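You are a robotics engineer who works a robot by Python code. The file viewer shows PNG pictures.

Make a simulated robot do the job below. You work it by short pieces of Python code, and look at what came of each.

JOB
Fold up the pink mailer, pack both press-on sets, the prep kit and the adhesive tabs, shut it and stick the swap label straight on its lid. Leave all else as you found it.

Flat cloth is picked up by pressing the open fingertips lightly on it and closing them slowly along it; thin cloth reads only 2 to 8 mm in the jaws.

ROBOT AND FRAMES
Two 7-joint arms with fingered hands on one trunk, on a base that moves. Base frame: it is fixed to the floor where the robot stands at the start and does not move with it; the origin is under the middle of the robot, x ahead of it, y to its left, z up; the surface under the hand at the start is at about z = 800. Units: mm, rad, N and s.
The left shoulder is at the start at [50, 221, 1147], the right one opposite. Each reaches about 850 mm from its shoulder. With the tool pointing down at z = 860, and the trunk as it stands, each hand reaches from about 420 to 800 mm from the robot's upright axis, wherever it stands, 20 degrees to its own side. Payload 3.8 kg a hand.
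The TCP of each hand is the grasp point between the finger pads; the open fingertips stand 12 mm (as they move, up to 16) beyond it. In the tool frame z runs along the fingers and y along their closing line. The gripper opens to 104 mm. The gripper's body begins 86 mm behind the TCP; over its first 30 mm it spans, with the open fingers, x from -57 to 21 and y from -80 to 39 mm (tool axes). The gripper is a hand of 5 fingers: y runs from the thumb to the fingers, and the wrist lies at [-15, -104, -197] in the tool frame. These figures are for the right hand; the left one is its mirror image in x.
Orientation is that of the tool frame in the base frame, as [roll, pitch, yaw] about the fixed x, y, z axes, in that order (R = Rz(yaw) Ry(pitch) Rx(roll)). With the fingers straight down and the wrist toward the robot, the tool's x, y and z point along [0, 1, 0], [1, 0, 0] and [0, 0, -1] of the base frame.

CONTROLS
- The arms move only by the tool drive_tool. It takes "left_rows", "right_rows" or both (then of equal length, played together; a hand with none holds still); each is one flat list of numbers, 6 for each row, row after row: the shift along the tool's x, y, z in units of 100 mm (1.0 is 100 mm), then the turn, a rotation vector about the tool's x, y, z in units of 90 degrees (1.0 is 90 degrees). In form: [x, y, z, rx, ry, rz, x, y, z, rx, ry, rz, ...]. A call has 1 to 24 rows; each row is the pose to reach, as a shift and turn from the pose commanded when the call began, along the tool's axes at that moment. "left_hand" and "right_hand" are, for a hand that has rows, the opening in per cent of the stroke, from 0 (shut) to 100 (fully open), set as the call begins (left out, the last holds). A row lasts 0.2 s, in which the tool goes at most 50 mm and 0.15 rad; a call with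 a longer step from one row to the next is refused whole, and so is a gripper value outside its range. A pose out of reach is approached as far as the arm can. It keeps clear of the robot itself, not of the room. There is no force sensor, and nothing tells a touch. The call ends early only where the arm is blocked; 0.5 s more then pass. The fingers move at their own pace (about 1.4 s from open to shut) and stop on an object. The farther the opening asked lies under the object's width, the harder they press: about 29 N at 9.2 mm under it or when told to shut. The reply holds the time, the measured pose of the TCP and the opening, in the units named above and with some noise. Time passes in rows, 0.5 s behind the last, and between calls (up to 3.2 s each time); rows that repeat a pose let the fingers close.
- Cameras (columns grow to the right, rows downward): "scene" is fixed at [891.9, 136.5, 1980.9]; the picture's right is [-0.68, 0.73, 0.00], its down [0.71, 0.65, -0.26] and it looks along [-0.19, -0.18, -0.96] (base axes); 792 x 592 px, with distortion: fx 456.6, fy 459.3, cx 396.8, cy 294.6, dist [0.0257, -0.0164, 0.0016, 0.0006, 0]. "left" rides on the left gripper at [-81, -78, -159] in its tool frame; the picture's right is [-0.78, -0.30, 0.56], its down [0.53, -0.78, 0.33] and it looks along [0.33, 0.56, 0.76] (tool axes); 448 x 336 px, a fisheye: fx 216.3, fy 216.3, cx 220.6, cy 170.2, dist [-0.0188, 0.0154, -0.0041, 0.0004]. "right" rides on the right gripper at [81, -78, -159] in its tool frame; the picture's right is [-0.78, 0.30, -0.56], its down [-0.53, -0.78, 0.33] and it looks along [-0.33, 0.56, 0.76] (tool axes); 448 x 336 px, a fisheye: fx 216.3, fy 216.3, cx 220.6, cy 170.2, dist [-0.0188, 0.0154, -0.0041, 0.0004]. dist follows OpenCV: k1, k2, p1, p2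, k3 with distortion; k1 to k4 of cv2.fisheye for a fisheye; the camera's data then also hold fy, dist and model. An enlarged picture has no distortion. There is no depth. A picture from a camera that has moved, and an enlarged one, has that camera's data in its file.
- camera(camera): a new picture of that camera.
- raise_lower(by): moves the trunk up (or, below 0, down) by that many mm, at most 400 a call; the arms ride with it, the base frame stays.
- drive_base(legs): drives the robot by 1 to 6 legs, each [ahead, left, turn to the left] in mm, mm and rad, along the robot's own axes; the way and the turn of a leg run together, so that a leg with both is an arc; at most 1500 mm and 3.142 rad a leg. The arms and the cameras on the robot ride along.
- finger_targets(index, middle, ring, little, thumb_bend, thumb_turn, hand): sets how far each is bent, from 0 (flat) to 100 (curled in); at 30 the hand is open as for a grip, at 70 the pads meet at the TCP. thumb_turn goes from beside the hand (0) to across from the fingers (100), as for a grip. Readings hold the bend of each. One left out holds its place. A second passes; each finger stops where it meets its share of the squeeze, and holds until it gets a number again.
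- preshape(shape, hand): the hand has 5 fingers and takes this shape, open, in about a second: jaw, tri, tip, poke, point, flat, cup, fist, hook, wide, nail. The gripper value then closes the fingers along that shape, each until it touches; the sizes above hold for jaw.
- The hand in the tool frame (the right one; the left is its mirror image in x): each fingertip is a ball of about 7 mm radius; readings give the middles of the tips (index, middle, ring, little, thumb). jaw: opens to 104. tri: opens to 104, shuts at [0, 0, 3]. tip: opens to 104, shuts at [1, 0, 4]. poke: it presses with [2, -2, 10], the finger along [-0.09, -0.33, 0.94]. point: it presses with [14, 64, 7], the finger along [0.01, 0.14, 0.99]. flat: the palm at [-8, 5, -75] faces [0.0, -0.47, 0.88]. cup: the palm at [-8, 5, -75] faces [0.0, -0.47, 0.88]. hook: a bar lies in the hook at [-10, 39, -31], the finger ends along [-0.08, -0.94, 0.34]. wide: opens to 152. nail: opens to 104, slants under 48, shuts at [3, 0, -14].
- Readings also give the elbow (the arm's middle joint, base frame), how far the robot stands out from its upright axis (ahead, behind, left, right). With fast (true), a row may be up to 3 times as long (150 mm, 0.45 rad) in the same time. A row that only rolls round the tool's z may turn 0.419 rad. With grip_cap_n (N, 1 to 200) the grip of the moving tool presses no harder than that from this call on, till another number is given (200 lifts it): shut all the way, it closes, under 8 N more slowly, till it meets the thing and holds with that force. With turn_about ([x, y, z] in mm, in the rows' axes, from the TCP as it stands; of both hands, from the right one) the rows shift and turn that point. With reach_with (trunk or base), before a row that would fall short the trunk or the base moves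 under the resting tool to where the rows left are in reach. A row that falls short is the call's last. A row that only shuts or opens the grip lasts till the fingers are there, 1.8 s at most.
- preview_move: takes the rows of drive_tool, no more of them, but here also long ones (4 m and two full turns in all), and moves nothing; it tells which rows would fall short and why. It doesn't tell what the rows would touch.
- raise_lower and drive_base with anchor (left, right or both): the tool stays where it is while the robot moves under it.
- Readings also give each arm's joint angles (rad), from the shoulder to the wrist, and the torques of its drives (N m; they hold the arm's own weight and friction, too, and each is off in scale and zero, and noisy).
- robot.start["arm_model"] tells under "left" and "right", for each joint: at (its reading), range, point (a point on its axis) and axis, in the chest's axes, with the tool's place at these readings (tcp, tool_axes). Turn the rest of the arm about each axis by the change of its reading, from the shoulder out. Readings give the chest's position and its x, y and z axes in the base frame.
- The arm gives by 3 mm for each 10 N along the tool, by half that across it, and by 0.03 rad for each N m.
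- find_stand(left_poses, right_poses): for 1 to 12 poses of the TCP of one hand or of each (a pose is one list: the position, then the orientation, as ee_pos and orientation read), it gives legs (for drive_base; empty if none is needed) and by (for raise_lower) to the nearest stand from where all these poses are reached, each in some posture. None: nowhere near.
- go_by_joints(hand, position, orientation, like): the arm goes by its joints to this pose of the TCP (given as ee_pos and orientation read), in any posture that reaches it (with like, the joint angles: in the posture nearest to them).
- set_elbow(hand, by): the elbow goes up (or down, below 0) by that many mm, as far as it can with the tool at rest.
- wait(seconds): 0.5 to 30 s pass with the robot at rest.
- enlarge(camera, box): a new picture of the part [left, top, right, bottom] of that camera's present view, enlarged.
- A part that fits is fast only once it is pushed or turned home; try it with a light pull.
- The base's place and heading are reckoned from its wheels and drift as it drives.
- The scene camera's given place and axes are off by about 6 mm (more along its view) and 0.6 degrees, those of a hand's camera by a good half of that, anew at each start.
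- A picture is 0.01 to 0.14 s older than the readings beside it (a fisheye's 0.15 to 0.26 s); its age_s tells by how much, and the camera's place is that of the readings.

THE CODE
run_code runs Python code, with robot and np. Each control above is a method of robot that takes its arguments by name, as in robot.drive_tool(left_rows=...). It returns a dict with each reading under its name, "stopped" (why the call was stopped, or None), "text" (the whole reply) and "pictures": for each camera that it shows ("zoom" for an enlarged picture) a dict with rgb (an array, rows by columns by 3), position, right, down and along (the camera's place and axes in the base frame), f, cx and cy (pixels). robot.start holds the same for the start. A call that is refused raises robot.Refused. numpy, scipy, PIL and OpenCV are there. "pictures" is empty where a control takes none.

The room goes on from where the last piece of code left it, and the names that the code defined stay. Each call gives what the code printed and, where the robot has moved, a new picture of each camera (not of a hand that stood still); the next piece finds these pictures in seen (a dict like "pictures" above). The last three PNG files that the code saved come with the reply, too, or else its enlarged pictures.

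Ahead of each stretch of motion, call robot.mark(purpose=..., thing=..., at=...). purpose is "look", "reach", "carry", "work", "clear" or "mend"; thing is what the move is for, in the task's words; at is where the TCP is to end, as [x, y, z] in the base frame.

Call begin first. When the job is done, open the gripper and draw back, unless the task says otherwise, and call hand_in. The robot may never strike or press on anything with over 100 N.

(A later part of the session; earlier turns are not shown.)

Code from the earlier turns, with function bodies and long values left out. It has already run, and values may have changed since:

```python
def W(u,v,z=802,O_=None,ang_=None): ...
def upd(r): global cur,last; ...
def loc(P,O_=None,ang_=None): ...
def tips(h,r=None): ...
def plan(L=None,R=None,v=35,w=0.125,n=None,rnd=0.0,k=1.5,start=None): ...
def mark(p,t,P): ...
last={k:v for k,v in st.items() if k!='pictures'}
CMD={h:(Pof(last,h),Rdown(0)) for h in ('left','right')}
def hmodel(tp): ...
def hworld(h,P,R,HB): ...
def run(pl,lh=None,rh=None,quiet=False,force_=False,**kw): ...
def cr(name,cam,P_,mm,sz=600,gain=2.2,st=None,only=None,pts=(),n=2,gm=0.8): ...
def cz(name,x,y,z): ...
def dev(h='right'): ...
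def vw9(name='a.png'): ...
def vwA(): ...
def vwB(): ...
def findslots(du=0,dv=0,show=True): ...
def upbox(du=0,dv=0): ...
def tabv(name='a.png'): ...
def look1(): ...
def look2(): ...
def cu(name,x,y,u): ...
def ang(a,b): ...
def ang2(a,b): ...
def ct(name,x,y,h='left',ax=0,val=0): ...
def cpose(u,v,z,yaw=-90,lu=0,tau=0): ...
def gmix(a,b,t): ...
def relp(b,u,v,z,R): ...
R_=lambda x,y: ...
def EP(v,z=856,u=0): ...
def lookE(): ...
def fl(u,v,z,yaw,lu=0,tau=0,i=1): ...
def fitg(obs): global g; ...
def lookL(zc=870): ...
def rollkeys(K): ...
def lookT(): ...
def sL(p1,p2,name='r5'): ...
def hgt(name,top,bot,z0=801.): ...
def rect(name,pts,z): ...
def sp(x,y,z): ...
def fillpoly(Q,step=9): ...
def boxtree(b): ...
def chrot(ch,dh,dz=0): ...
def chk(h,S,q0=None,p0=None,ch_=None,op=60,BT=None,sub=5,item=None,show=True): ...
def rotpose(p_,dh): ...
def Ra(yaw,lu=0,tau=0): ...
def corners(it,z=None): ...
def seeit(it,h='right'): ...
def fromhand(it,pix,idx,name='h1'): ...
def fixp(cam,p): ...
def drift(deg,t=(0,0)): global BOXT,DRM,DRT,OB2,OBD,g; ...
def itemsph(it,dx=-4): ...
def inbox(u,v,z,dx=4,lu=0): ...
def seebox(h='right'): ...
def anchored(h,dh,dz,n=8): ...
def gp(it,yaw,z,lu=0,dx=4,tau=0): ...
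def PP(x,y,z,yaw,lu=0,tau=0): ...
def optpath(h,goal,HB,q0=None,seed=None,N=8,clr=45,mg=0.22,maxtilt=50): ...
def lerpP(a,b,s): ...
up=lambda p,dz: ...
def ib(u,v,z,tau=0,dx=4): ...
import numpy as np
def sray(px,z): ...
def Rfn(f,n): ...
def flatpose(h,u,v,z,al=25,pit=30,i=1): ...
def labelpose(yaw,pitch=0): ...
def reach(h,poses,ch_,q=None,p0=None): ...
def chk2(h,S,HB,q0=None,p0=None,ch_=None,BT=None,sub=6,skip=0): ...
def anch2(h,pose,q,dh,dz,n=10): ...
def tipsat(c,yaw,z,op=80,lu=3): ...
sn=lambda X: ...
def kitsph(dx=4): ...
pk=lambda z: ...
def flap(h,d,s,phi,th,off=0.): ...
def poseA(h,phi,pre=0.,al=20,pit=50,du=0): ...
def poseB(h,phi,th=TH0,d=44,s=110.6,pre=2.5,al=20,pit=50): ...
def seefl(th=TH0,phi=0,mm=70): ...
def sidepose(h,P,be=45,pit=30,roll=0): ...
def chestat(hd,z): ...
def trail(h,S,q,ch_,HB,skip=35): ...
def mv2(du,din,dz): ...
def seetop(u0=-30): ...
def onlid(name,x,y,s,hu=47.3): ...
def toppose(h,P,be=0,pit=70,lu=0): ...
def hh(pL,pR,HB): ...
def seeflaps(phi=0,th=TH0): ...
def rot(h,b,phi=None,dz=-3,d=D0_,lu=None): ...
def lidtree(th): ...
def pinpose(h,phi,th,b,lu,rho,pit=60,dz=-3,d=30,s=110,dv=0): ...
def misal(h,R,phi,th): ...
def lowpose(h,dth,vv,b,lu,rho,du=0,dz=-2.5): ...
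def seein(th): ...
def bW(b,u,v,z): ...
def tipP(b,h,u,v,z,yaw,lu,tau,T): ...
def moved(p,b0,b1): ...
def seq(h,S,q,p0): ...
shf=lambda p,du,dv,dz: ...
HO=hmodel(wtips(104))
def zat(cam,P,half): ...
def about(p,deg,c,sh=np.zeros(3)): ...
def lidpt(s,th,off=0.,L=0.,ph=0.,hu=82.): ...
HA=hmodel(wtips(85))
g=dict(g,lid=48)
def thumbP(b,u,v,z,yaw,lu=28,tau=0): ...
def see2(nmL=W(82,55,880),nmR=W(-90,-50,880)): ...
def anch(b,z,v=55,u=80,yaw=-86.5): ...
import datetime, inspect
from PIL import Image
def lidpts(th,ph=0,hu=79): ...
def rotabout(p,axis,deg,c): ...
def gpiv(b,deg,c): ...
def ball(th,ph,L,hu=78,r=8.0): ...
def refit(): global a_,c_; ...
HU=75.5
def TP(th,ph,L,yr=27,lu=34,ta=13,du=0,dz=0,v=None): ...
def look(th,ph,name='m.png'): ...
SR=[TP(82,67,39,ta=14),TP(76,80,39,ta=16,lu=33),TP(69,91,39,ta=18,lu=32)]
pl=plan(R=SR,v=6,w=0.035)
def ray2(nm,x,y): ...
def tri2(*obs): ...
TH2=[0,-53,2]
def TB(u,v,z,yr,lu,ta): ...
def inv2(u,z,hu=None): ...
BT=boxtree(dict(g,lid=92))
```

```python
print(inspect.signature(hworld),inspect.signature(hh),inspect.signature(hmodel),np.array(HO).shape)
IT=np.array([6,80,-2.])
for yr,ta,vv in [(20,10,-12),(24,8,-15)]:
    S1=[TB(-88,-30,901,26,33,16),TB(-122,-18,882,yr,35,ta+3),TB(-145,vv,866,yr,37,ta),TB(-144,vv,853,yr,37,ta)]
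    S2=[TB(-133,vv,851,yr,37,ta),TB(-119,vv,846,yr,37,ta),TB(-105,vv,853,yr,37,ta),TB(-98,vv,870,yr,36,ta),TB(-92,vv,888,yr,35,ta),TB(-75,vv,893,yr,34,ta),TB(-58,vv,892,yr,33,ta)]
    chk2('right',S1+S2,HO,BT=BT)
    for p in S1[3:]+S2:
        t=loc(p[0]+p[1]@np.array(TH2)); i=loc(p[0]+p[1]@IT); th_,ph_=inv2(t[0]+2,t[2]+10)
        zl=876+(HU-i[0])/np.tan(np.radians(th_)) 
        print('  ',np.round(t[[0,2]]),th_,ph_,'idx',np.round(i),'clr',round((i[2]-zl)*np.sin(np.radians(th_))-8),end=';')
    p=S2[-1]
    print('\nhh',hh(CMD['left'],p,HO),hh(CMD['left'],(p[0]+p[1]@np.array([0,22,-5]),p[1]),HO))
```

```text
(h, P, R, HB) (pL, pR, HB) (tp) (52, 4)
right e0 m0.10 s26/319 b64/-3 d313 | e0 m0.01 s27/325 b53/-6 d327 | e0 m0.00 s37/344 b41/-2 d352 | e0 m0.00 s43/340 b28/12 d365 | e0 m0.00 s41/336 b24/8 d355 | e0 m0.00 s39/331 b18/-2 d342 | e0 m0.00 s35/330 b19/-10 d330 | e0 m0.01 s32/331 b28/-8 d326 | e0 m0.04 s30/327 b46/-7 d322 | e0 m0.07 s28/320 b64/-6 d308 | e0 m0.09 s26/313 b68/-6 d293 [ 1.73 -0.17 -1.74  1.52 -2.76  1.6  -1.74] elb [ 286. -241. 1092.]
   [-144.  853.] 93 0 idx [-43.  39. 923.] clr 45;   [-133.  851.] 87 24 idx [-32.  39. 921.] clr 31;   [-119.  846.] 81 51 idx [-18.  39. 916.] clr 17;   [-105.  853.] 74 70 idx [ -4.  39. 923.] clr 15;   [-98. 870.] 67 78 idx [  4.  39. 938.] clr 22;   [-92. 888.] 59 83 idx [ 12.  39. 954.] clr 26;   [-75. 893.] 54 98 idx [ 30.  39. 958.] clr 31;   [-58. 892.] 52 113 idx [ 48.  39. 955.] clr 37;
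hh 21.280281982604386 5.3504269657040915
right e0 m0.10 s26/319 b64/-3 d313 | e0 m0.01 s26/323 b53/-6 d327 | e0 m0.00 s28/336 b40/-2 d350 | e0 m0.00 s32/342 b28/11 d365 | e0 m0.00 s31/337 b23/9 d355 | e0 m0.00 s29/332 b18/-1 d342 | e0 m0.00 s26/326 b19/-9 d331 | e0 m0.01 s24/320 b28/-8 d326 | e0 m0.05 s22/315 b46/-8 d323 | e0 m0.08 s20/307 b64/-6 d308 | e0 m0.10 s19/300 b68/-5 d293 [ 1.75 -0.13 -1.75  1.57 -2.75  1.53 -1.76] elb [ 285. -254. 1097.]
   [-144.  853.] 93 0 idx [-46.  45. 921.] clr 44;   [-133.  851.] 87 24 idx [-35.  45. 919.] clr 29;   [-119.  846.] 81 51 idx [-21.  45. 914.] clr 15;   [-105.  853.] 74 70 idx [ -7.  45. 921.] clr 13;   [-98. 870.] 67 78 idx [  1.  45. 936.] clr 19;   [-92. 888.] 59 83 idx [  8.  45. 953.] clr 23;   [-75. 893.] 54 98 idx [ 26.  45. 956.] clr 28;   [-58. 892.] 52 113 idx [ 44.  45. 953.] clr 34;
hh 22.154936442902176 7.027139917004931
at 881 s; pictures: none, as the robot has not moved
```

```python
yr,ta,vv=21,9,-13
S1=[TB(-88,-30,901,26,33,16),TB(-122,-18,882,yr,35,ta+3),TB(-146,vv,868,yr,37,ta),TB(-144,vv,853,yr,37,ta)]
mark('reach','pink mailer: edge of the tuck flap',S1[-1][0])
r=robot.finger_targets(index=17,middle=17,ring=17,little=17,hand='right');upd(r)
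print(last['right_fingertips'])
pl=plan(R=S1,v=18,w=0.06)
run(pl)
robot.wait(seconds=0.5)
look(86,27)
```

```text
[[8.2, 72.1, -4.2], [-11.0, 81.8, -2.3], [-28.6, 79.5, -6.7], [-46.8, 63.3, -23.1], [2.1, -53.2, 0.3]]
L loc [ 83.5  56.4 874.5] dev [ 1.6 -1.   3.8] drot [ 0.3 -0.  -0.1] open 84.4 q [ 1.46  0.63 -1.04  0.99  1.66 -1.52 -1.19] elb [ 408.  260. 1048.]
R loc [-105.     5.7  881.3] dev [-1.1 -0.4 -0.7] drot [-0.1 -0.  -0.1] open 117.2 q [ 1.64 -0.25 -1.84  1.7  -2.88  1.83 -1.59] elb [ 283. -219. 1065.]
  sign clr 36 chest [22.3, -7.7, 1113.3] t 884.3 stopped None
[[ 85.  10. 864.]
 [ 78. 110. 879.]] [[ -51.   43.  925.]
 [-145.  -11.  852.]] cmd [-149.  -15.  849.]
at 885 s; pictures: scene, right, m.png
```

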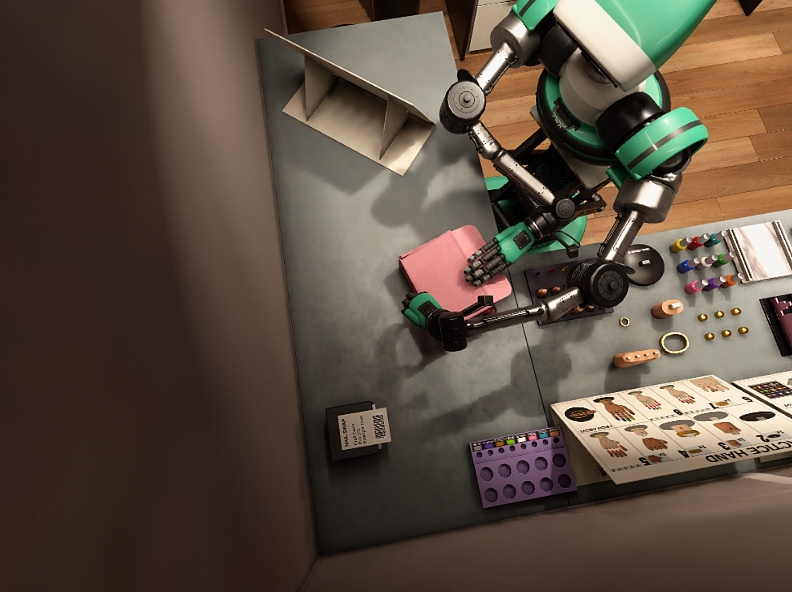

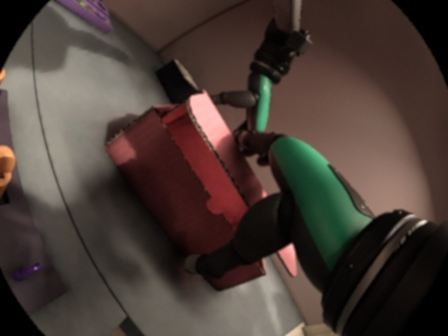

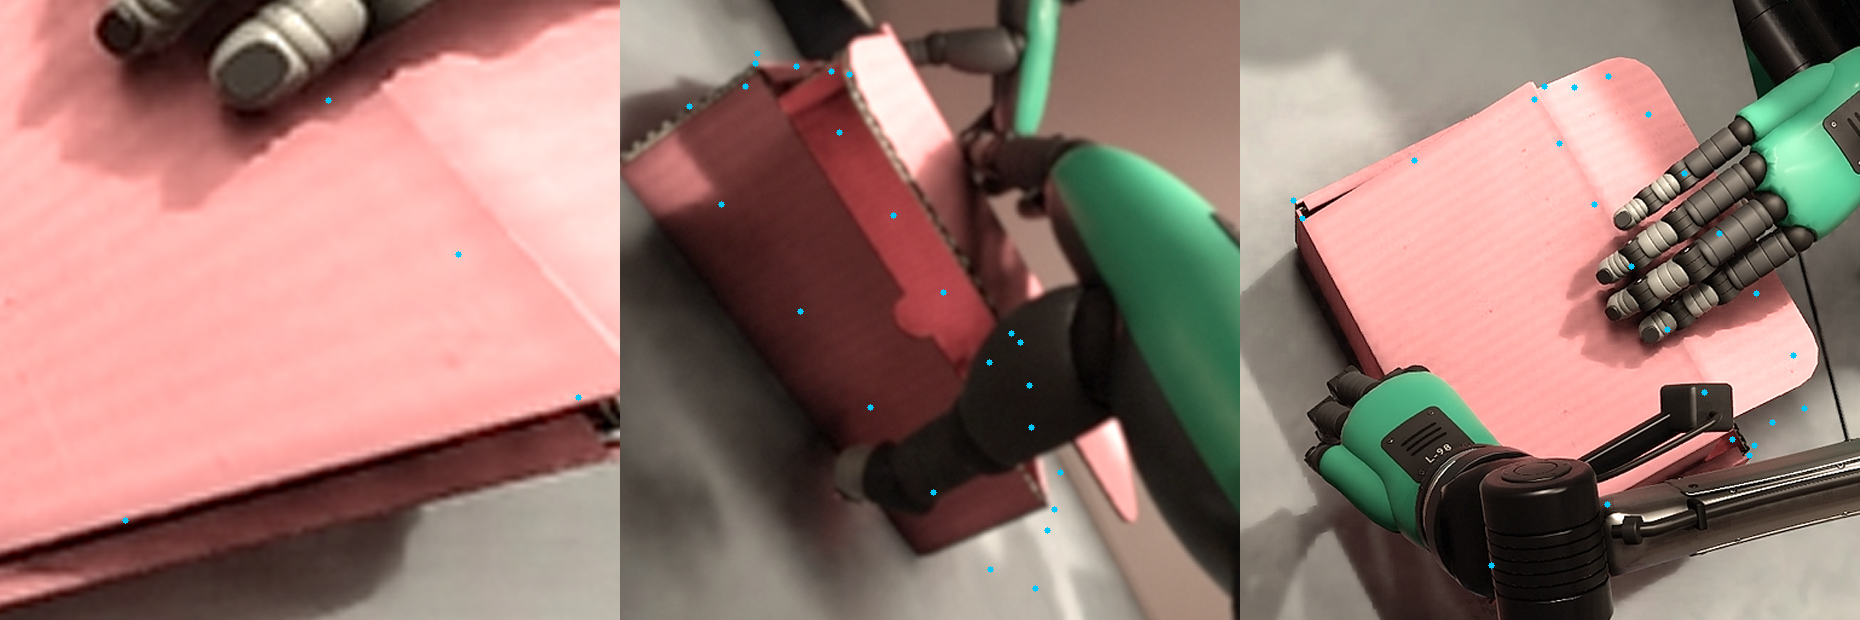

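```python
print('edge',tri2(('b',880-620,140),('b',930-620,215),('b',985-620,298),('c',1812-1240,335),('c',1770-1240,255),('c',1660-1240,80)))
print('crease',tri2(('b',895-620,50),('b',935-620,115),('a',600,322),('a',385,95),('c',1545-1240,98),('c',1718-1240,382)))
FT=np.array(last['right_fingertips']); TH2=list(FT[4])
def rep(p):
    t=loc(p[0]+p[1]@FT[4]); F_=[loc(p[0]+p[1]@f) for f in FT[:4]]
    ths=[90-np.degrees(np.arctan2(f[2]-876,HU-f[0])-np.arcsin(8/np.hypot(f[2]-876,HU-f[0]))) for f in F_]
    print('  thumb',np.round(t),'need',inv2(t[0]+7,t[2]+7),'cap',np.round(ths),'idx',np.round(F_[0]))
yr,ta,vv=21,9,-13
S1=[TB(-149,vv,880,yr,22,ta),TB(-146,vv,902,yr,12,ta)]
S2=[TB(-134,vv,902,yr,12,ta),TB(-118,vv,900,yr,17,ta),TB(-100,vv,897,yr,20,ta),TB(-80,vv,894,yr,22,ta),TB(-66,vv,893,yr,22,ta)]
chk2('right',S1+S2,HO,BT=BT)
for p in S1+S2: rep(p)
print([round(hh(CMD['left'],(p[0]+p[1]@np.array([0,22,-5]),p[1]),HO)) for p in S2])
```

```text
edge (array([-128.8,  910.8]), array([-0.7, -0. ,  0.7,  1.1, -1.6,  0.5]))
crease (array([-63.8, 921. ]), array([ 0. ,  0.5,  1.7,  2.5, -0.4, -3.5]))
right e0 m0.02 s25/327 b31/13 d361 | e0 m0.22 s22/313 b53/16 d355 | e0 m0.26 s21/309 b68/8 d345 | e0 m0.26 s20/309 b70/0 d333 | e0 m0.24 s19/306 b70/-1 d320 | e0 m0.21 s18/302 b68/-2 d304 | e0 m0.21 s18/298 b68/-4 d292 [ 1.66 -0.13 -1.61  1.5  -2.65  1.55 -1.88] elb [ 283. -254. 1077.]
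  thumb [-149.  -13.  880.] need (87, 0) cap [70. 67. 64. 60.] idx [-39.  41. 926.]
  thumb [-146.  -13.  902.] need (81, 0) cap [67. 65. 61. 57.] idx [-29.  41. 929.]
  thumb [-134.  -13.  902.] need (72, 29) cap [65. 62. 58. 53.] idx [-17.  41. 929.]
  thumb [-118.  -13.  900.] need (63, 57) cap [57. 53. 49. 47.] idx [ -4.  41. 937.]
  thumb [-100.  -13.  897.] need (58, 79) cap [50. 45. 41. 41.] idx [ 12.  41. 940.]
  thumb [-80. -13. 894.] need (55, 98) cap [41. 34. 30. 33.] idx [ 30.  41. 940.]
  thumb [-66. -13. 893.] need (53, 111) cap [33. 24. 21. 26.] idx [ 44.  41. 939.]
[55, 47, 32, 15, 1]
at 885 s; pictures: none, as the robot has not moved
```

```python
S1=[TB(-149,vv,877,yr,22,ta),TB(-144,vv,904,yr,6.5,ta)]
for p in S1: rep(p)
mark('reach','pink mailer: edge of the tuck flap',S1[-1][0])
pl=plan(R=S1,v=18,w=0.11)
run(pl)
robot.wait(seconds=0.5)
def look(th,ph,name='m.png'):
    print(np.round([loc(t) for t in tips('left')],0)[[0,4]],np.round([loc(t) for t in tips('right')],0)[[0,4]])
    pts=lidpts(th,ph,HU)+[W(-81,116,877),W(-81,-116,877),W(75.5,-119.5,878),W(-75.5,119.5,878)]
    a=cr('a','left',W(-30,80,900),110,sz=620,gain=1.5,pts=pts)
    b=cr('b','right',W(-85,0,900),130,sz=620,gain=1.6,pts=pts)
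    c=cr('c','scene',W(-20,0,878),170,sz=620,gain=1.3,pts=pts)
    Image.fromarray(np.hstack([a,b,c])).save(name)
look(71,26)
```

```text
thumb [-149.  -13.  877.] need (88, 0) cap [71. 69. 65. 62.] idx [-39.  41. 923.]
  thumb [-144.  -13.  904.] need (81, 0) cap [71. 70. 65. 59.] idx [-25.  41. 919.]
Traceback (most recent call last):
  File "code715", line 5, in <module>
    run(pl)
    ~~~^^^^
  File "code106", line 11, in run
    r=_run(pl,lh,rh,quiet,**kw)
  File "code21", line 16, in run
    if not quiet: rep()
                  ~~~^^
TypeError: rep() missing 1 required positional argument: 'p'
at 887 s; pictures: scene, right
```

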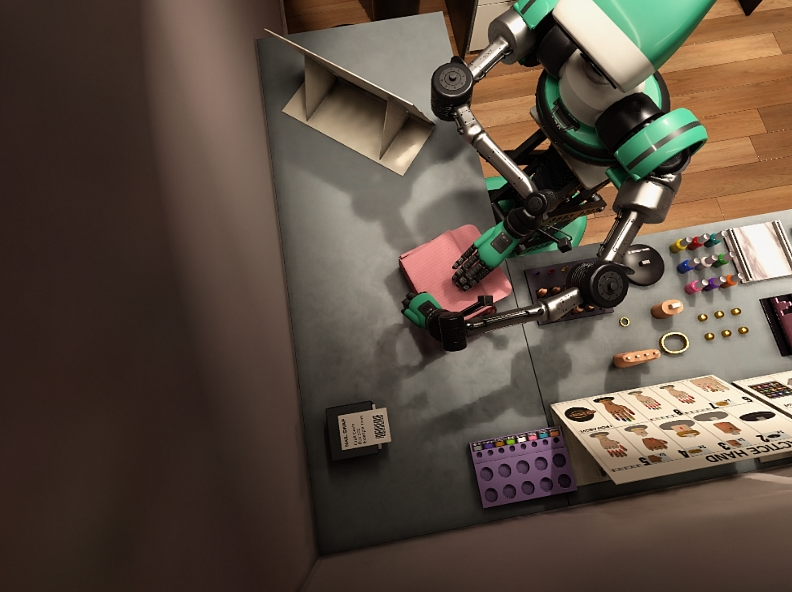

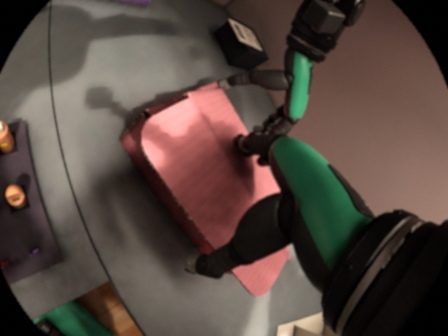

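```python
repp=rep
def rep():
    for h in ['left','right']:
        print(h[0].upper(),'loc',np.round(loc(np.array(last[h+'_ee_pos'])),1),'dev',dev(h),'open',last[h+'_opening'],'q',np.round(last[h+'_joint angles'],2),'elb',np.round(last[h+'_elbow']))
rep()
print(np.round(CMD['right'][0]-S1[-1][0],2))
def look(th,ph,name='m.png'):
    print(np.round([loc(t) for t in tips('left')],0)[[0,4]],np.round([loc(t) for t in tips('right')],0)[[0,4]])
    pts=lidpts(th,ph,HU)+[W(-81,116,877),W(-81,-116,877),W(75.5,-119.5,878),W(-75.5,119.5,878)]
    a=cr('a','left',W(-30,80,900),110,sz=620,gain=1.5,pts=pts)
    b=cr('b','right',W(-85,0,900),130,sz=620,gain=1.6,pts=pts)
    c=cr('c','scene',W(-20,0,878),170,sz=620,gain=1.3,pts=pts)
    Image.fromarray(np.hstack([a,b,c])).save(name)
look(71,26)
```

```text
L loc [ 83.4  56.3 874.4] dev [ 1.5 -1.1  3.7] open 84.9 q [ 1.47  0.64 -1.04  0.99  1.66 -1.52 -1.19] elb [ 406.  263. 1045.]
R loc [-94.2   3.4 907.8] dev [ 0.3  0.1 -1.3] open 118.2 q [ 1.71 -0.13 -1.55  1.59 -2.34  1.63 -1.83] elb [ 287. -251. 1092.]
[0. 0. 0.]
[[ 85.  10. 864.]
 [ 78. 110. 879.]] [[ -24.   41.  919.]
 [-144.  -13.  903.]]
at 887 s; pictures: m.png
```

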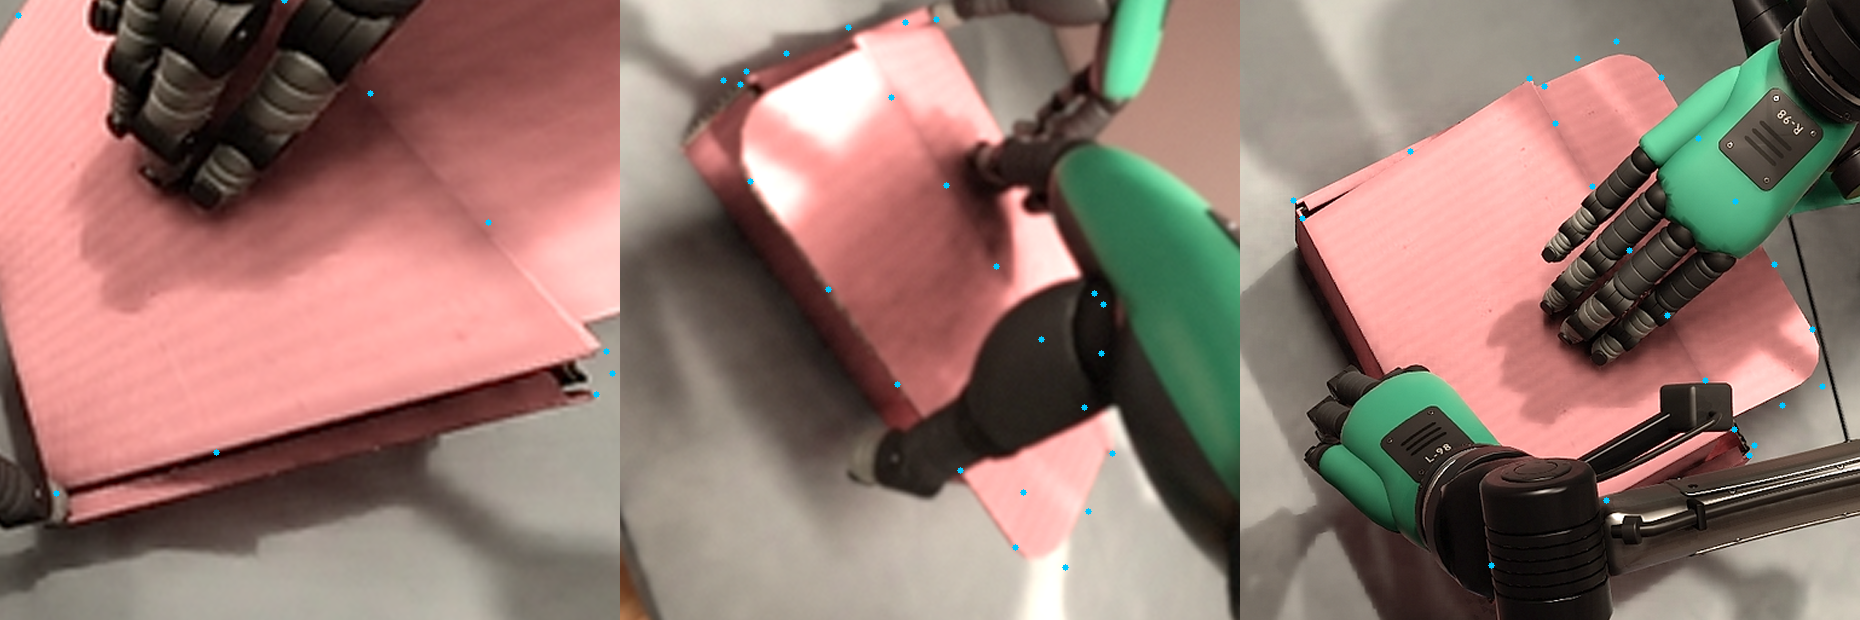

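```python
S2=[TB(-134,vv,905,yr,7,ta),TB(-125,vv,903,yr,11,ta),TB(-115,vv,901,yr,15,ta),TB(-99,vv,897,yr,18,ta+1)]
mark('work','pink mailer: fold the tuck flap inward by its edge',S2[-1][0])
pl=plan(R=S2,v=7,w=0.05)
run(pl)
robot.wait(seconds=0.5)
look(57,80)
```

```text
L loc [ 83.6  56.6 874.5] dev [ 1.7 -0.8  3.8] open 84.9 q [ 1.47  0.64 -1.04  0.99  1.66 -1.52 -1.19] elb [ 406.  263. 1045.]
R loc [-54.5   4.  912. ] dev [-3.1  0.7  0.4] open 121.8 q [ 1.76 -0.14 -1.65  1.56 -2.48  1.58 -1.8 ] elb [ 284. -250. 1100.]
[[ 86.  10. 864.]
 [ 78. 110. 879.]] [[  11.   40.  933.]
 [-109.  -14.  897.]]
at 889 s; pictures: scene, right, m.png
```

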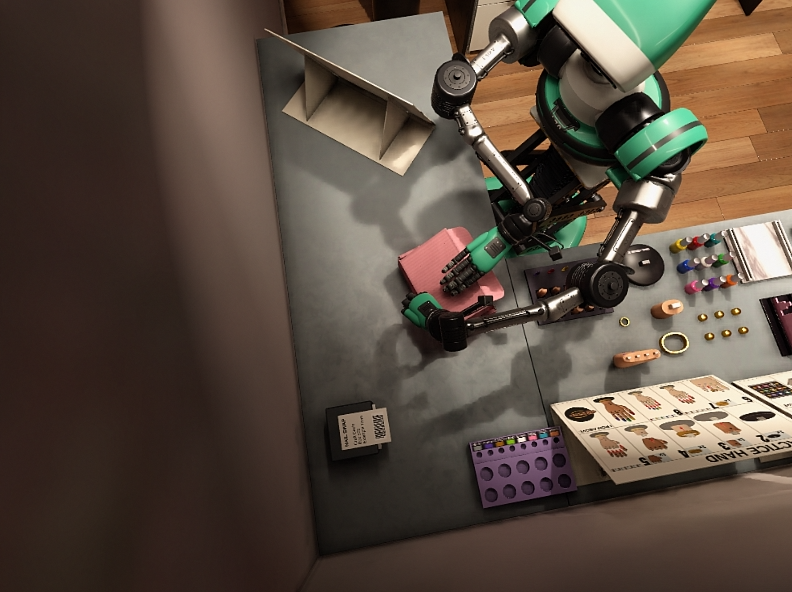

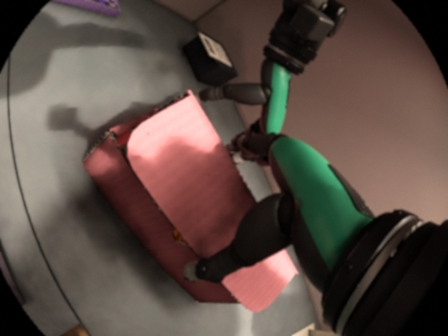

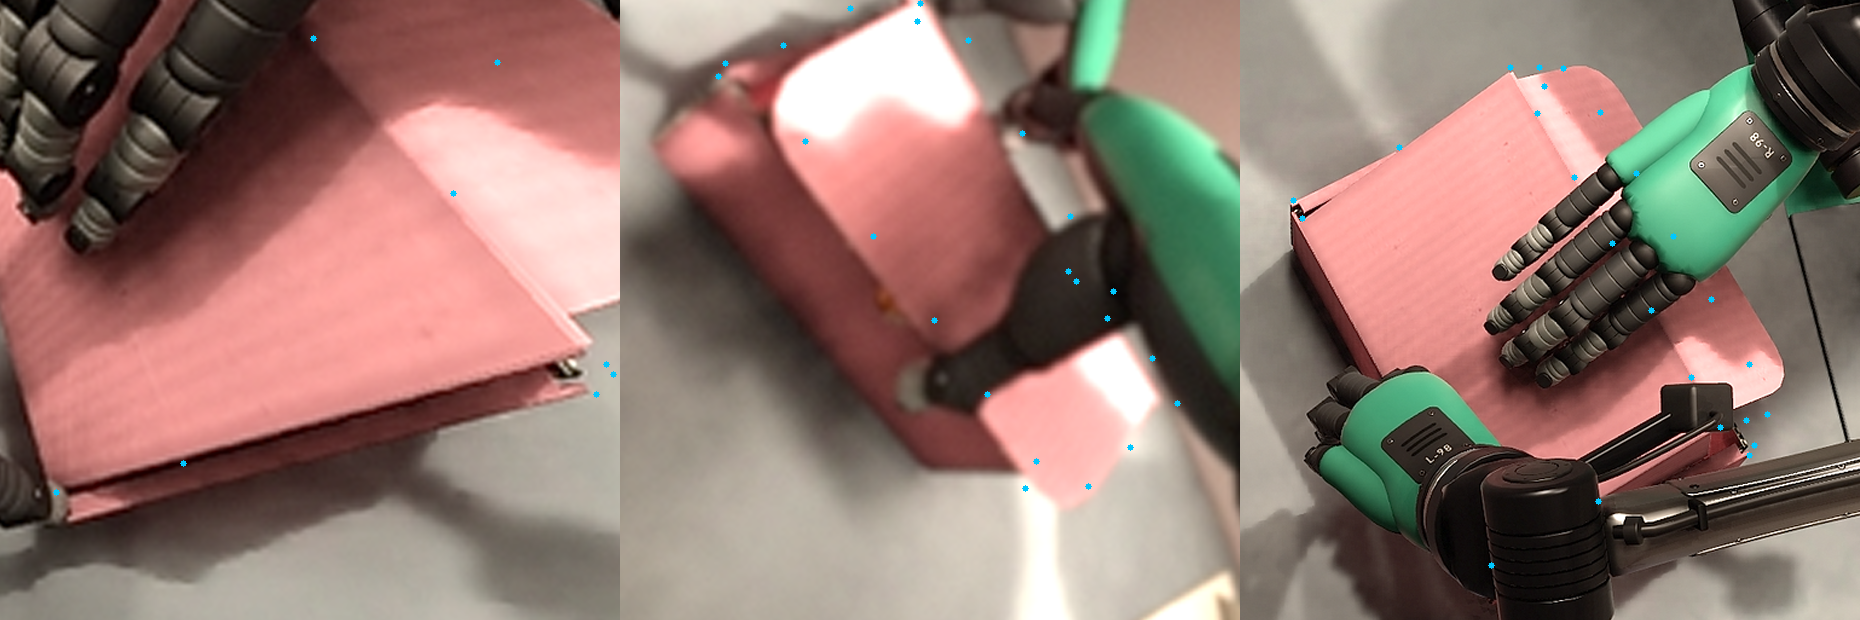

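```python
print(last['right_fingertips'],last['right_bend'])
print('edge',tri2(('b',790-620,165),('b',850-620,243),('b',920-620,330),('b',1010-620,445),('c',1780-1240,355),('c',1735-1240,280),('c',1620-1240,92)))
HL=hworld('left',np.array(last['left_ee_pos']),CMD['left'][1],HA)
print(np.array(HL).shape if not isinstance(HL,tuple) else [np.array(x).shape for x in HL])
HLp=np.array(HL[0]) if isinstance(HL,tuple) else np.array(HL)[:,:3]
rad=np.array(HA)[:,3]
def fclr(p):
    o=[]
    for f in FT[:4]:
        pts_=[p[0]+p[1]@(f+np.array([0,dy,dz])) for dy,dz in [(0,0),(-3,-22),(-15,-45)]]
        o.append(min((np.linalg.norm(HLp-q,axis=1)-rad).min()-9 for q in pts_))
    return np.round(o)
for u,lu_ in [(-80,19),(-70,19),(-62,19),(-62,14)]:
    p=TB(u,vv,895,yr,lu_,ta+1);print(u,lu_,fclr(p));repp(p)
```

```text
[[7.7, 76.9, -5.6], [-11.0, 81.8, -2.3], [-28.6, 79.5, -6.7], [-47.6, 65.1, -25.2], [3.4, -59.2, 0.7]] [16.0, 17.0, 17.0, 18.0, 6.0, 100.0]
edge (array([-105.8,  912.5]), array([-1.4, -1. ,  0.5,  1.9, -0.5, -0.4,  1. ]))
(52, 4)
-80 19 [28. 18. 14. 35.]
  thumb [-80. -13. 895.] need (54, 98) cap [42. 35. 30. 33.] idx [ 33.  41. 935.]
-70 19 [19.  9.  4. 27.]
  thumb [-70. -13. 895.] need (53, 107) cap [36. 27. 23. 27.] idx [ 43.  41. 935.]
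-62 19 [12.  3. -4. 21.]
  thumb [-62. -13. 895.] need (52, 114) cap [30. 21. 17. 23.] idx [ 51.  41. 935.]
-62 14 [14.  1. -6. 15.]
  thumb [-62. -13. 895.] need (52, 114) cap [33. 22. 17. 22.] idx [ 54.  41. 925.]
at 889 s; pictures: none, as the robot has not moved
```

```python
S3=[TB(-78,vv,893,yr,18,ta+1)]
mark('work','pink mailer: push the tuck flap in past the front wall',S3[-1][0])
pl=plan(R=S3,v=7,w=0.05)
run(pl,quiet=True)
r=robot.finger_targets(thumb_bend=45,hand='right');upd(r)
rep();print(last['right_fingertips'],last['right_bend'])
robot.wait(seconds=0.5)
look(52,103)
```

```text
L loc [ 83.6  56.4 874.4] dev [ 1.7 -0.9  3.7] open 85.0 q [ 1.47  0.64 -1.04  0.99  1.66 -1.52 -1.19] elb [ 406.  263. 1045.]
R loc [-31.6   4.8 907.8] dev [-1.2  1.5  0.2] open 135.2 q [ 1.76 -0.14 -1.66  1.49 -2.48  1.53 -1.84] elb [ 288. -252. 1102.]
[[7.7, 76.9, -5.6], [-11.0, 81.8, -2.3], [-28.6, 79.5, -6.7], [-47.6, 65.1, -25.2], [7.4, -72.8, -4.2]] [16.0, 17.0, 17.0, 18.0, 10.0, 95.0]
[[ 86.  10. 864.]
 [ 78. 110. 879.]] [[  34.   40.  928.]
 [-101.  -13.  893.]]
at 893 s; pictures: scene, right, m.png
```

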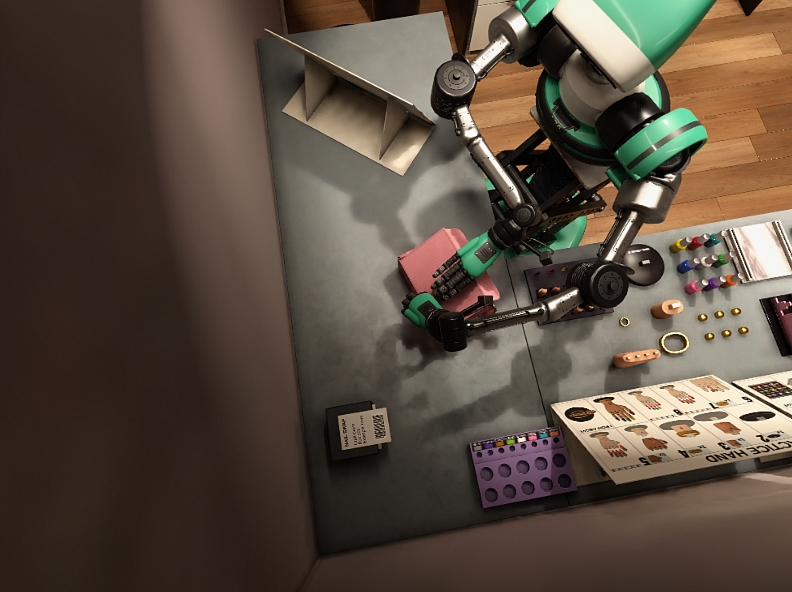

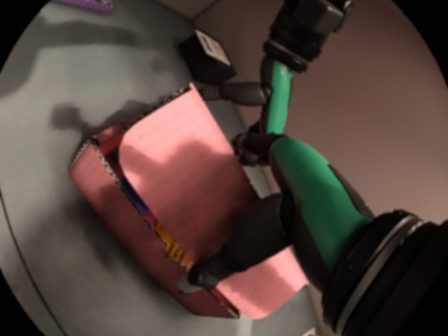

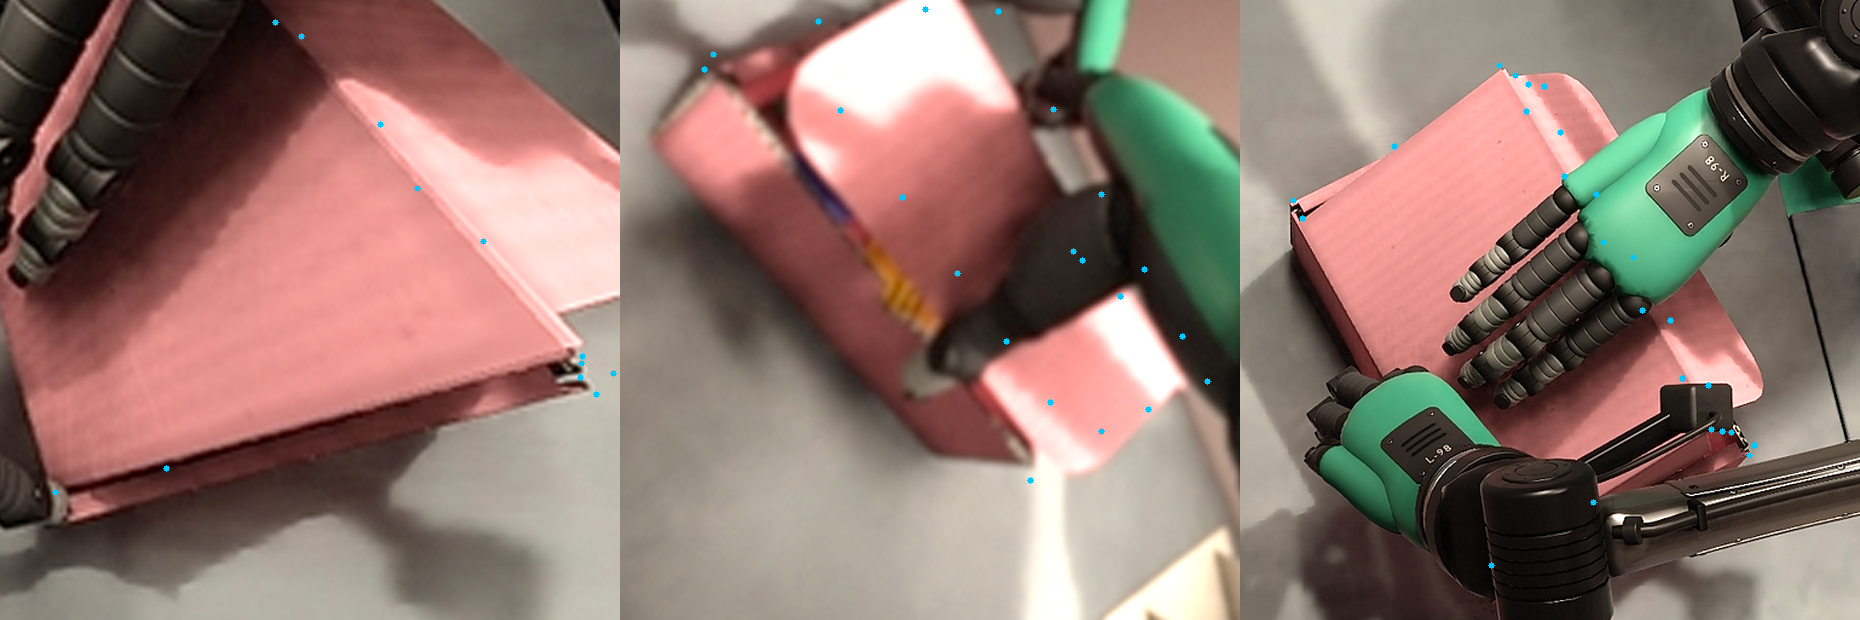

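```python
TH2=[0,-53,2]
Sa=[TB(-100,vv,905,yr,18,ta+1),TB(-120,vv,928,yr,19,ta+1)]
Sb=[TB(-128,vv,965,yr,20,ta+1),TB(-118,vv,990,yr,21,ta+1)]
chk2('right',Sa+Sb,HO,BT=BT)
mark('reach','pink mailer: outer face of the tuck flap',Sb[-1][0])
run(plan(R=Sa,v=16,w=0.05),quiet=True)
run(plan(R=Sb,v=22,w=0.05),rh=94,grip_cap_n=60)
robot.wait(seconds=0.5)
print(last['right_fingertips'],last['right_bend'])
def look(th,ph,name='m.png',zc=930):
    print(np.round([loc(t) for t in tips('left')],0)[[0,4]],np.round([loc(t) for t in tips('right')],0)[[0,4]])
    pts=lidpts(th,ph,HU)+[W(-81,116,877),W(-81,-116,877),W(75.5,-119.5,878),W(-75.5,119.5,878)]
    a=cr('a','left',W(-30,80,zc-15),120,sz=620,gain=1.5,pts=pts)
    b=cr('b','right',W(-80,0,zc),140,sz=620,gain=1.6,pts=pts)
    c=cr('c','scene',W(-20,0,878),170,sz=620,gain=1.3,pts=pts)
    Image.fromarray(np.hstack([a,b,c])).save(name)
look(54,40)
```

```text
right e0 m0.25 s23/303 b67/-1 d302 | e0 m0.24 s27/312 b80/9 d321 | e0 m0.23 s32/321 b104/33 d342 | e0 m0.23 s39/329 b138/68 d357 [ 1.9  -0.16 -1.51  1.6  -2.4   1.72 -1.86] elb [ 283. -243. 1147.]
L loc [ 83.6  55.8 874.2] dev [ 1.7 -1.6  3.5] open 84.6 q [ 1.47  0.64 -1.04  1.    1.66 -1.53 -1.18] elb [ 409.  262. 1047.]
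R loc [ -71.1    7.4 1006.7] dev [0.2 1.3 0.2] open 94.7 q [ 2.02 -0.16 -1.58  1.6  -2.28  1.65 -1.8 ] elb [ 278. -242. 1171.]
[[6.3, 52.8, 3.5], [-11.3, 54.6, 4.1], [-28.0, 57.6, -0.4], [-43.7, 54.0, -17.5], [0.4, -55.7, 2.0]] [33.0, 33.0, 32.0, 33.0, 35.0, 98.0]
[[ 86.  10. 864.]
 [ 77. 110. 879.]] [[ -25.   31. 1016.]
 [-120.  -12.  989.]]
at 896 s; pictures: scene, right, m.png
```

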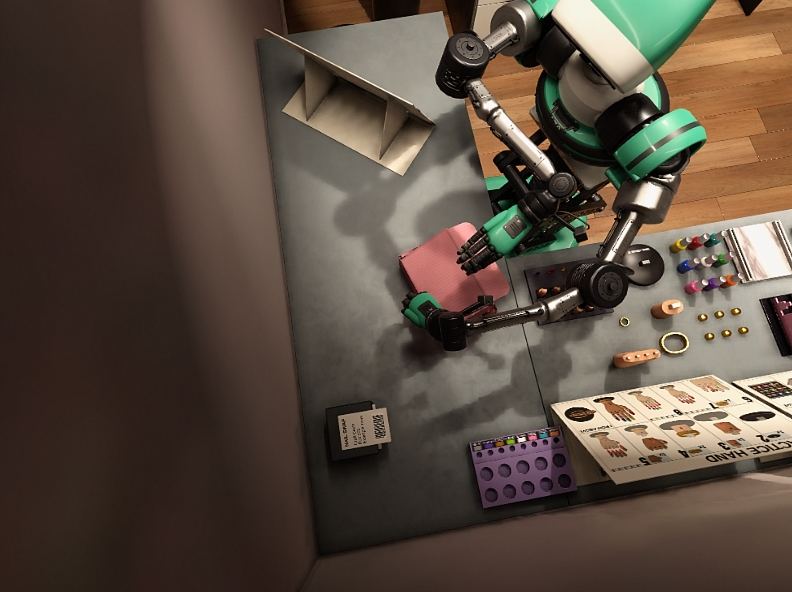

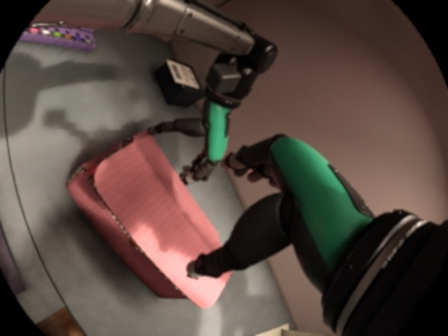

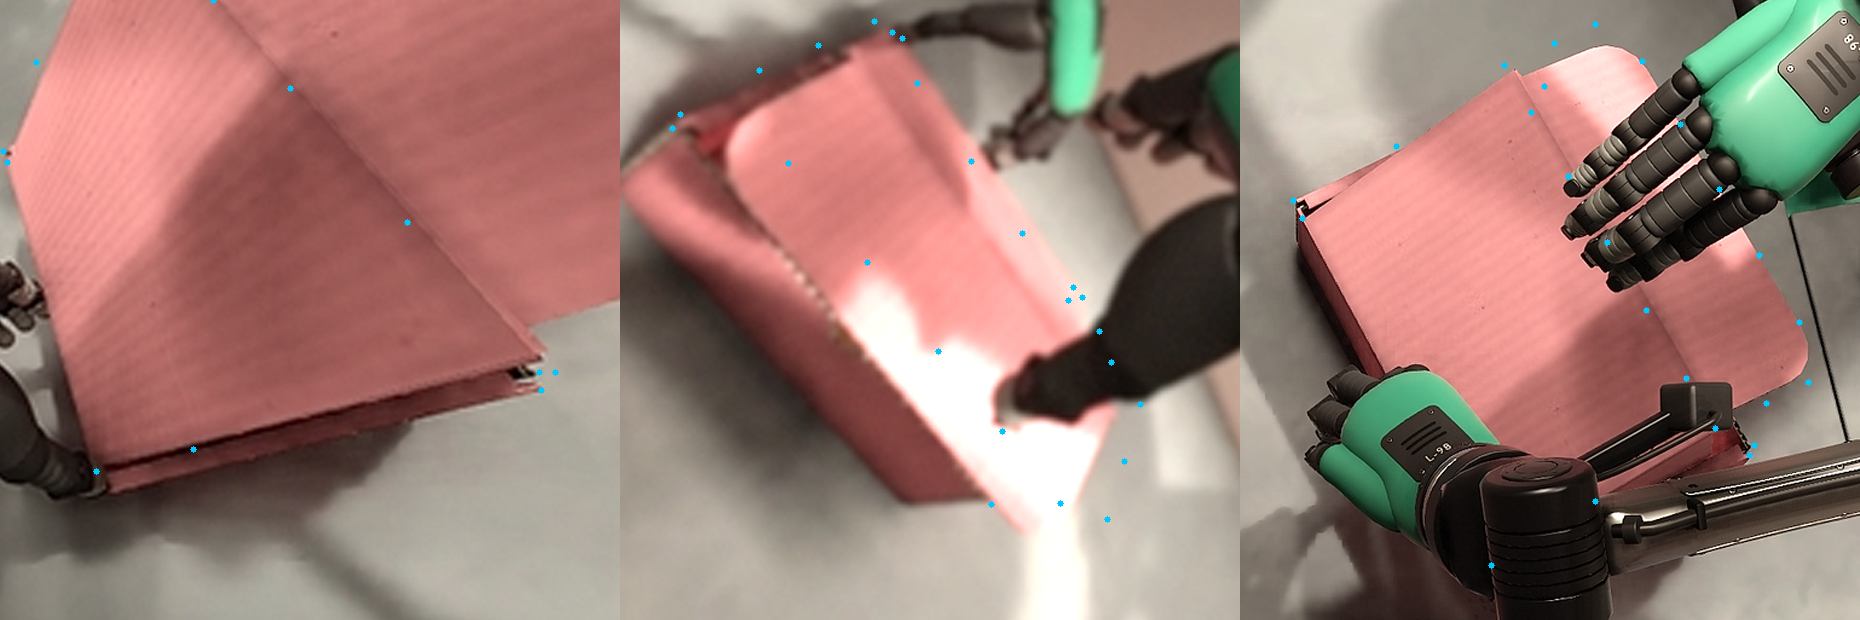

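```python
e,_=tri2(('b',745-620,205),('b',850-620,328),('b',960-620,458),('c',1803-1240,335),('c',1775-1240,285),('c',1645-1240,75));print('edge',e,_)
c,_=tri2(('b',880-620,85),('b',990-620,243),('b',1065-620,335),('a',520,343),('a',215,0),('c',1535-1240,105),('c',1690-1240,370));print('crease',c,_)
print(inv2(*e),np.degrees(np.arctan2(HU-c[0],c[1]-876)),np.degrees(np.arctan2(c[0]-e[0],e[1]-c[1])),np.linalg.norm(e-c),np.linalg.norm(c-[HU,876]))
```

```text
edge [-114.4  935.7] [-0.3  0.1  0.2 -0.  -0.9  0.9]
crease [-48.  950.3] [-0.3 -1.4  1.9  0.7  0.9 -0.7 -0.9]
(60, 42) 58.968066703919234 102.40083394092008 67.98617506522925 144.12751298763186
at 896 s; pictures: none, as the robot has not moved
```

```python
TH2=[0.4,-55.7,2.0]
S0=[TB(-126,vv,962,yr,22,ta+1),TB(-124,vv,944,yr,22,ta+1)]
S1=[TB(-118,vv,940,yr,22,ta+1),TB(-104,vv,925,yr,24,ta+1),TB(-88,vv,908,yr,26,ta+1),TB(-72,vv,899,yr,28,ta+1),TB(-62,vv,896,yr,29,ta+1)]
chk2('right',S0+S1,HO,BT=BT)
mark('work','pink mailer: fold the tuck flap in over the front wall',S1[-1][0])
run(plan(R=S0,v=16,w=0.05),quiet=True)
print(np.round(loc(tips('right')[4]),1))
run(plan(R=S1,v=8,w=0.05))
robot.wait(seconds=0.5)
print(last['right_fingertips'],last['right_bend'])
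look(55,110,zc=900)
```

```text
right e0 m0.23 s54/329 b133/62 d354 | e0 m0.23 s49/325 b115/44 d347 | e0 m0.23 s47/322 b112/40 d341 | e0 m0.22 s43/318 b100/26 d328 | e0 m0.22 s40/314 b84/12 d312 | e0 m0.21 s38/311 b75/3 d299 | e0 m0.21 s38/309 b73/-0 d291 [ 1.9  -0.19 -1.82  1.51 -2.52  1.5  -1.67] elb [ 285. -237. 1134.]
[-123.9  -11.8  944.9]
L loc [ 82.2  55.6 873.7] dev [ 0.3 -1.8  3. ] open 84.7 q [ 1.47  0.64 -1.04  0.99  1.66 -1.52 -1.19] elb [ 406.  260. 1047.]
R loc [-15.6   5.2 918.5] dev [ 0.1 -1.4 -1.5] open 93.3 q [ 1.74 -0.16 -1.7   1.51 -2.68  1.57 -1.8 ] elb [ 286. -244. 1096.]
[[6.3, 52.8, 3.5], [-11.3, 54.6, 4.1], [-28.0, 57.6, -0.4], [-43.7, 54.0, -17.5], [0.4, -55.7, 2.0]] [33.0, 33.0, 32.0, 33.0, 37.0, 98.0]
[[ 84.   8. 864.]
 [ 75. 110. 878.]] [[ 29.  29. 934.]
 [-62. -15. 895.]]
at 901 s; pictures: scene, right, m.png
```

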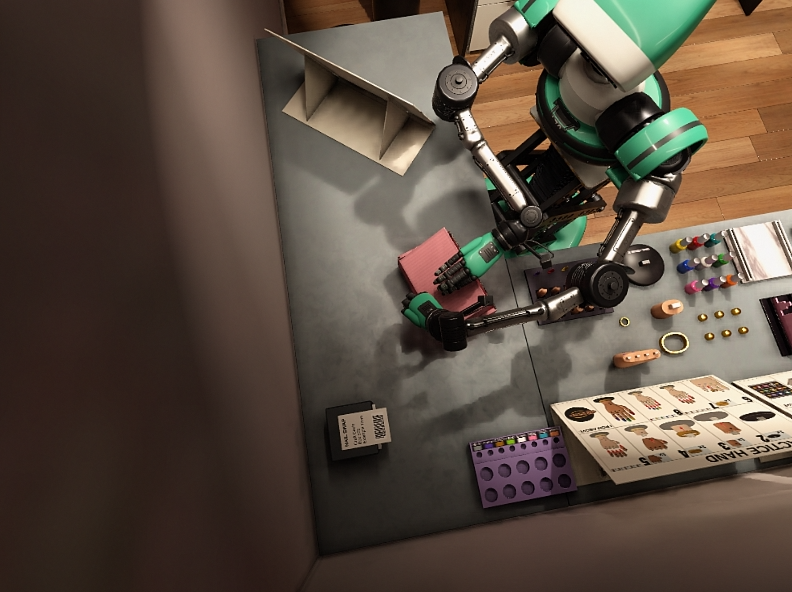

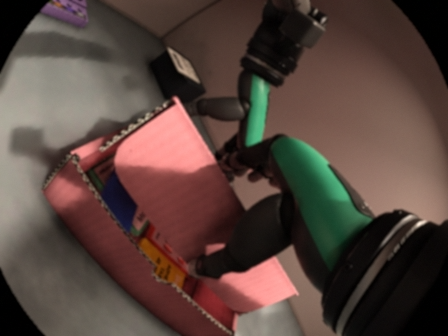

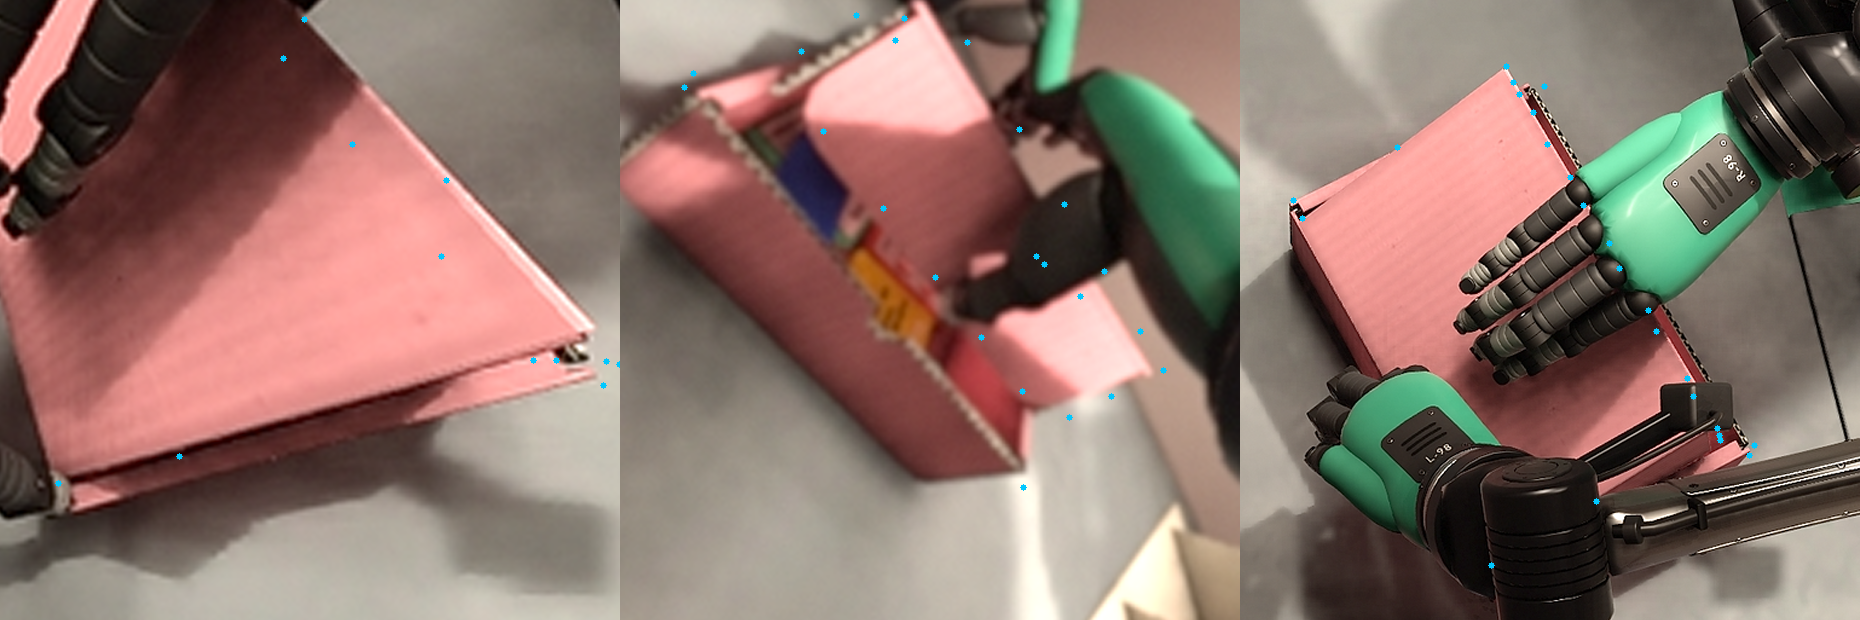

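```python
FT=np.array(last['right_fingertips'])
S=[TB(-63,vv,895,yr,19,ta+1),TB(-64,vv,892,yr,10,ta),TB(-71,vv,890,yr,8,ta)]
for p in S: repp(p)
print([fclr(p) for p in S])
mark('work','pink mailer: press the lid down, tuck sliding inside',S[-1][0])
run(plan(R=S,v=9,w=0.06))
robot.wait(seconds=0.5)
print(last['right_fingertips'],last['right_bend'])
look(72,102,zc=890)
```

```text
thumb [-63. -13. 895.] need (52, 113) cap [52. 44. 34. 29.] idx [ 34.  30. 919.]
  thumb [-64. -13. 892.] need (53, 112) cap [68. 60. 45. 33.] idx [ 35.  31. 901.]
  thumb [-71. -13. 890.] need (55, 107) cap [77. 71. 57. 41.] idx [ 28.  31. 895.]
[array([33., 21., 15., 23.]), array([34., 21., 13., 18.]), array([41., 29., 20., 23.])]
L loc [ 81.9  55.6 873.7] dev [-0.  -1.8  3. ] open 84.7 q [ 1.47  0.64 -1.04  0.99  1.66 -1.52 -1.19] elb [ 406.  260. 1047.]
R loc [-19.    7.1 898.5] dev [0.2 0.5 2.3] open 94.2 q [ 1.68 -0.14 -1.56  1.37 -2.4   1.48 -1.97] elb [ 286. -250. 1083.]
[[4.8, 57.9, 3.3], [-11.3, 54.6, 4.1], [-28.0, 57.6, -0.4], [-43.7, 54.0, -17.5], [1.4, -56.8, 2.3]] [31.0, 33.0, 32.0, 33.0, 37.0, 97.0]
[[ 83.   8. 864.]
 [ 75. 110. 878.]] [[ 34.  31. 900.]
 [-72. -12. 891.]]
at 903 s; pictures: scene, right, m.png
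```

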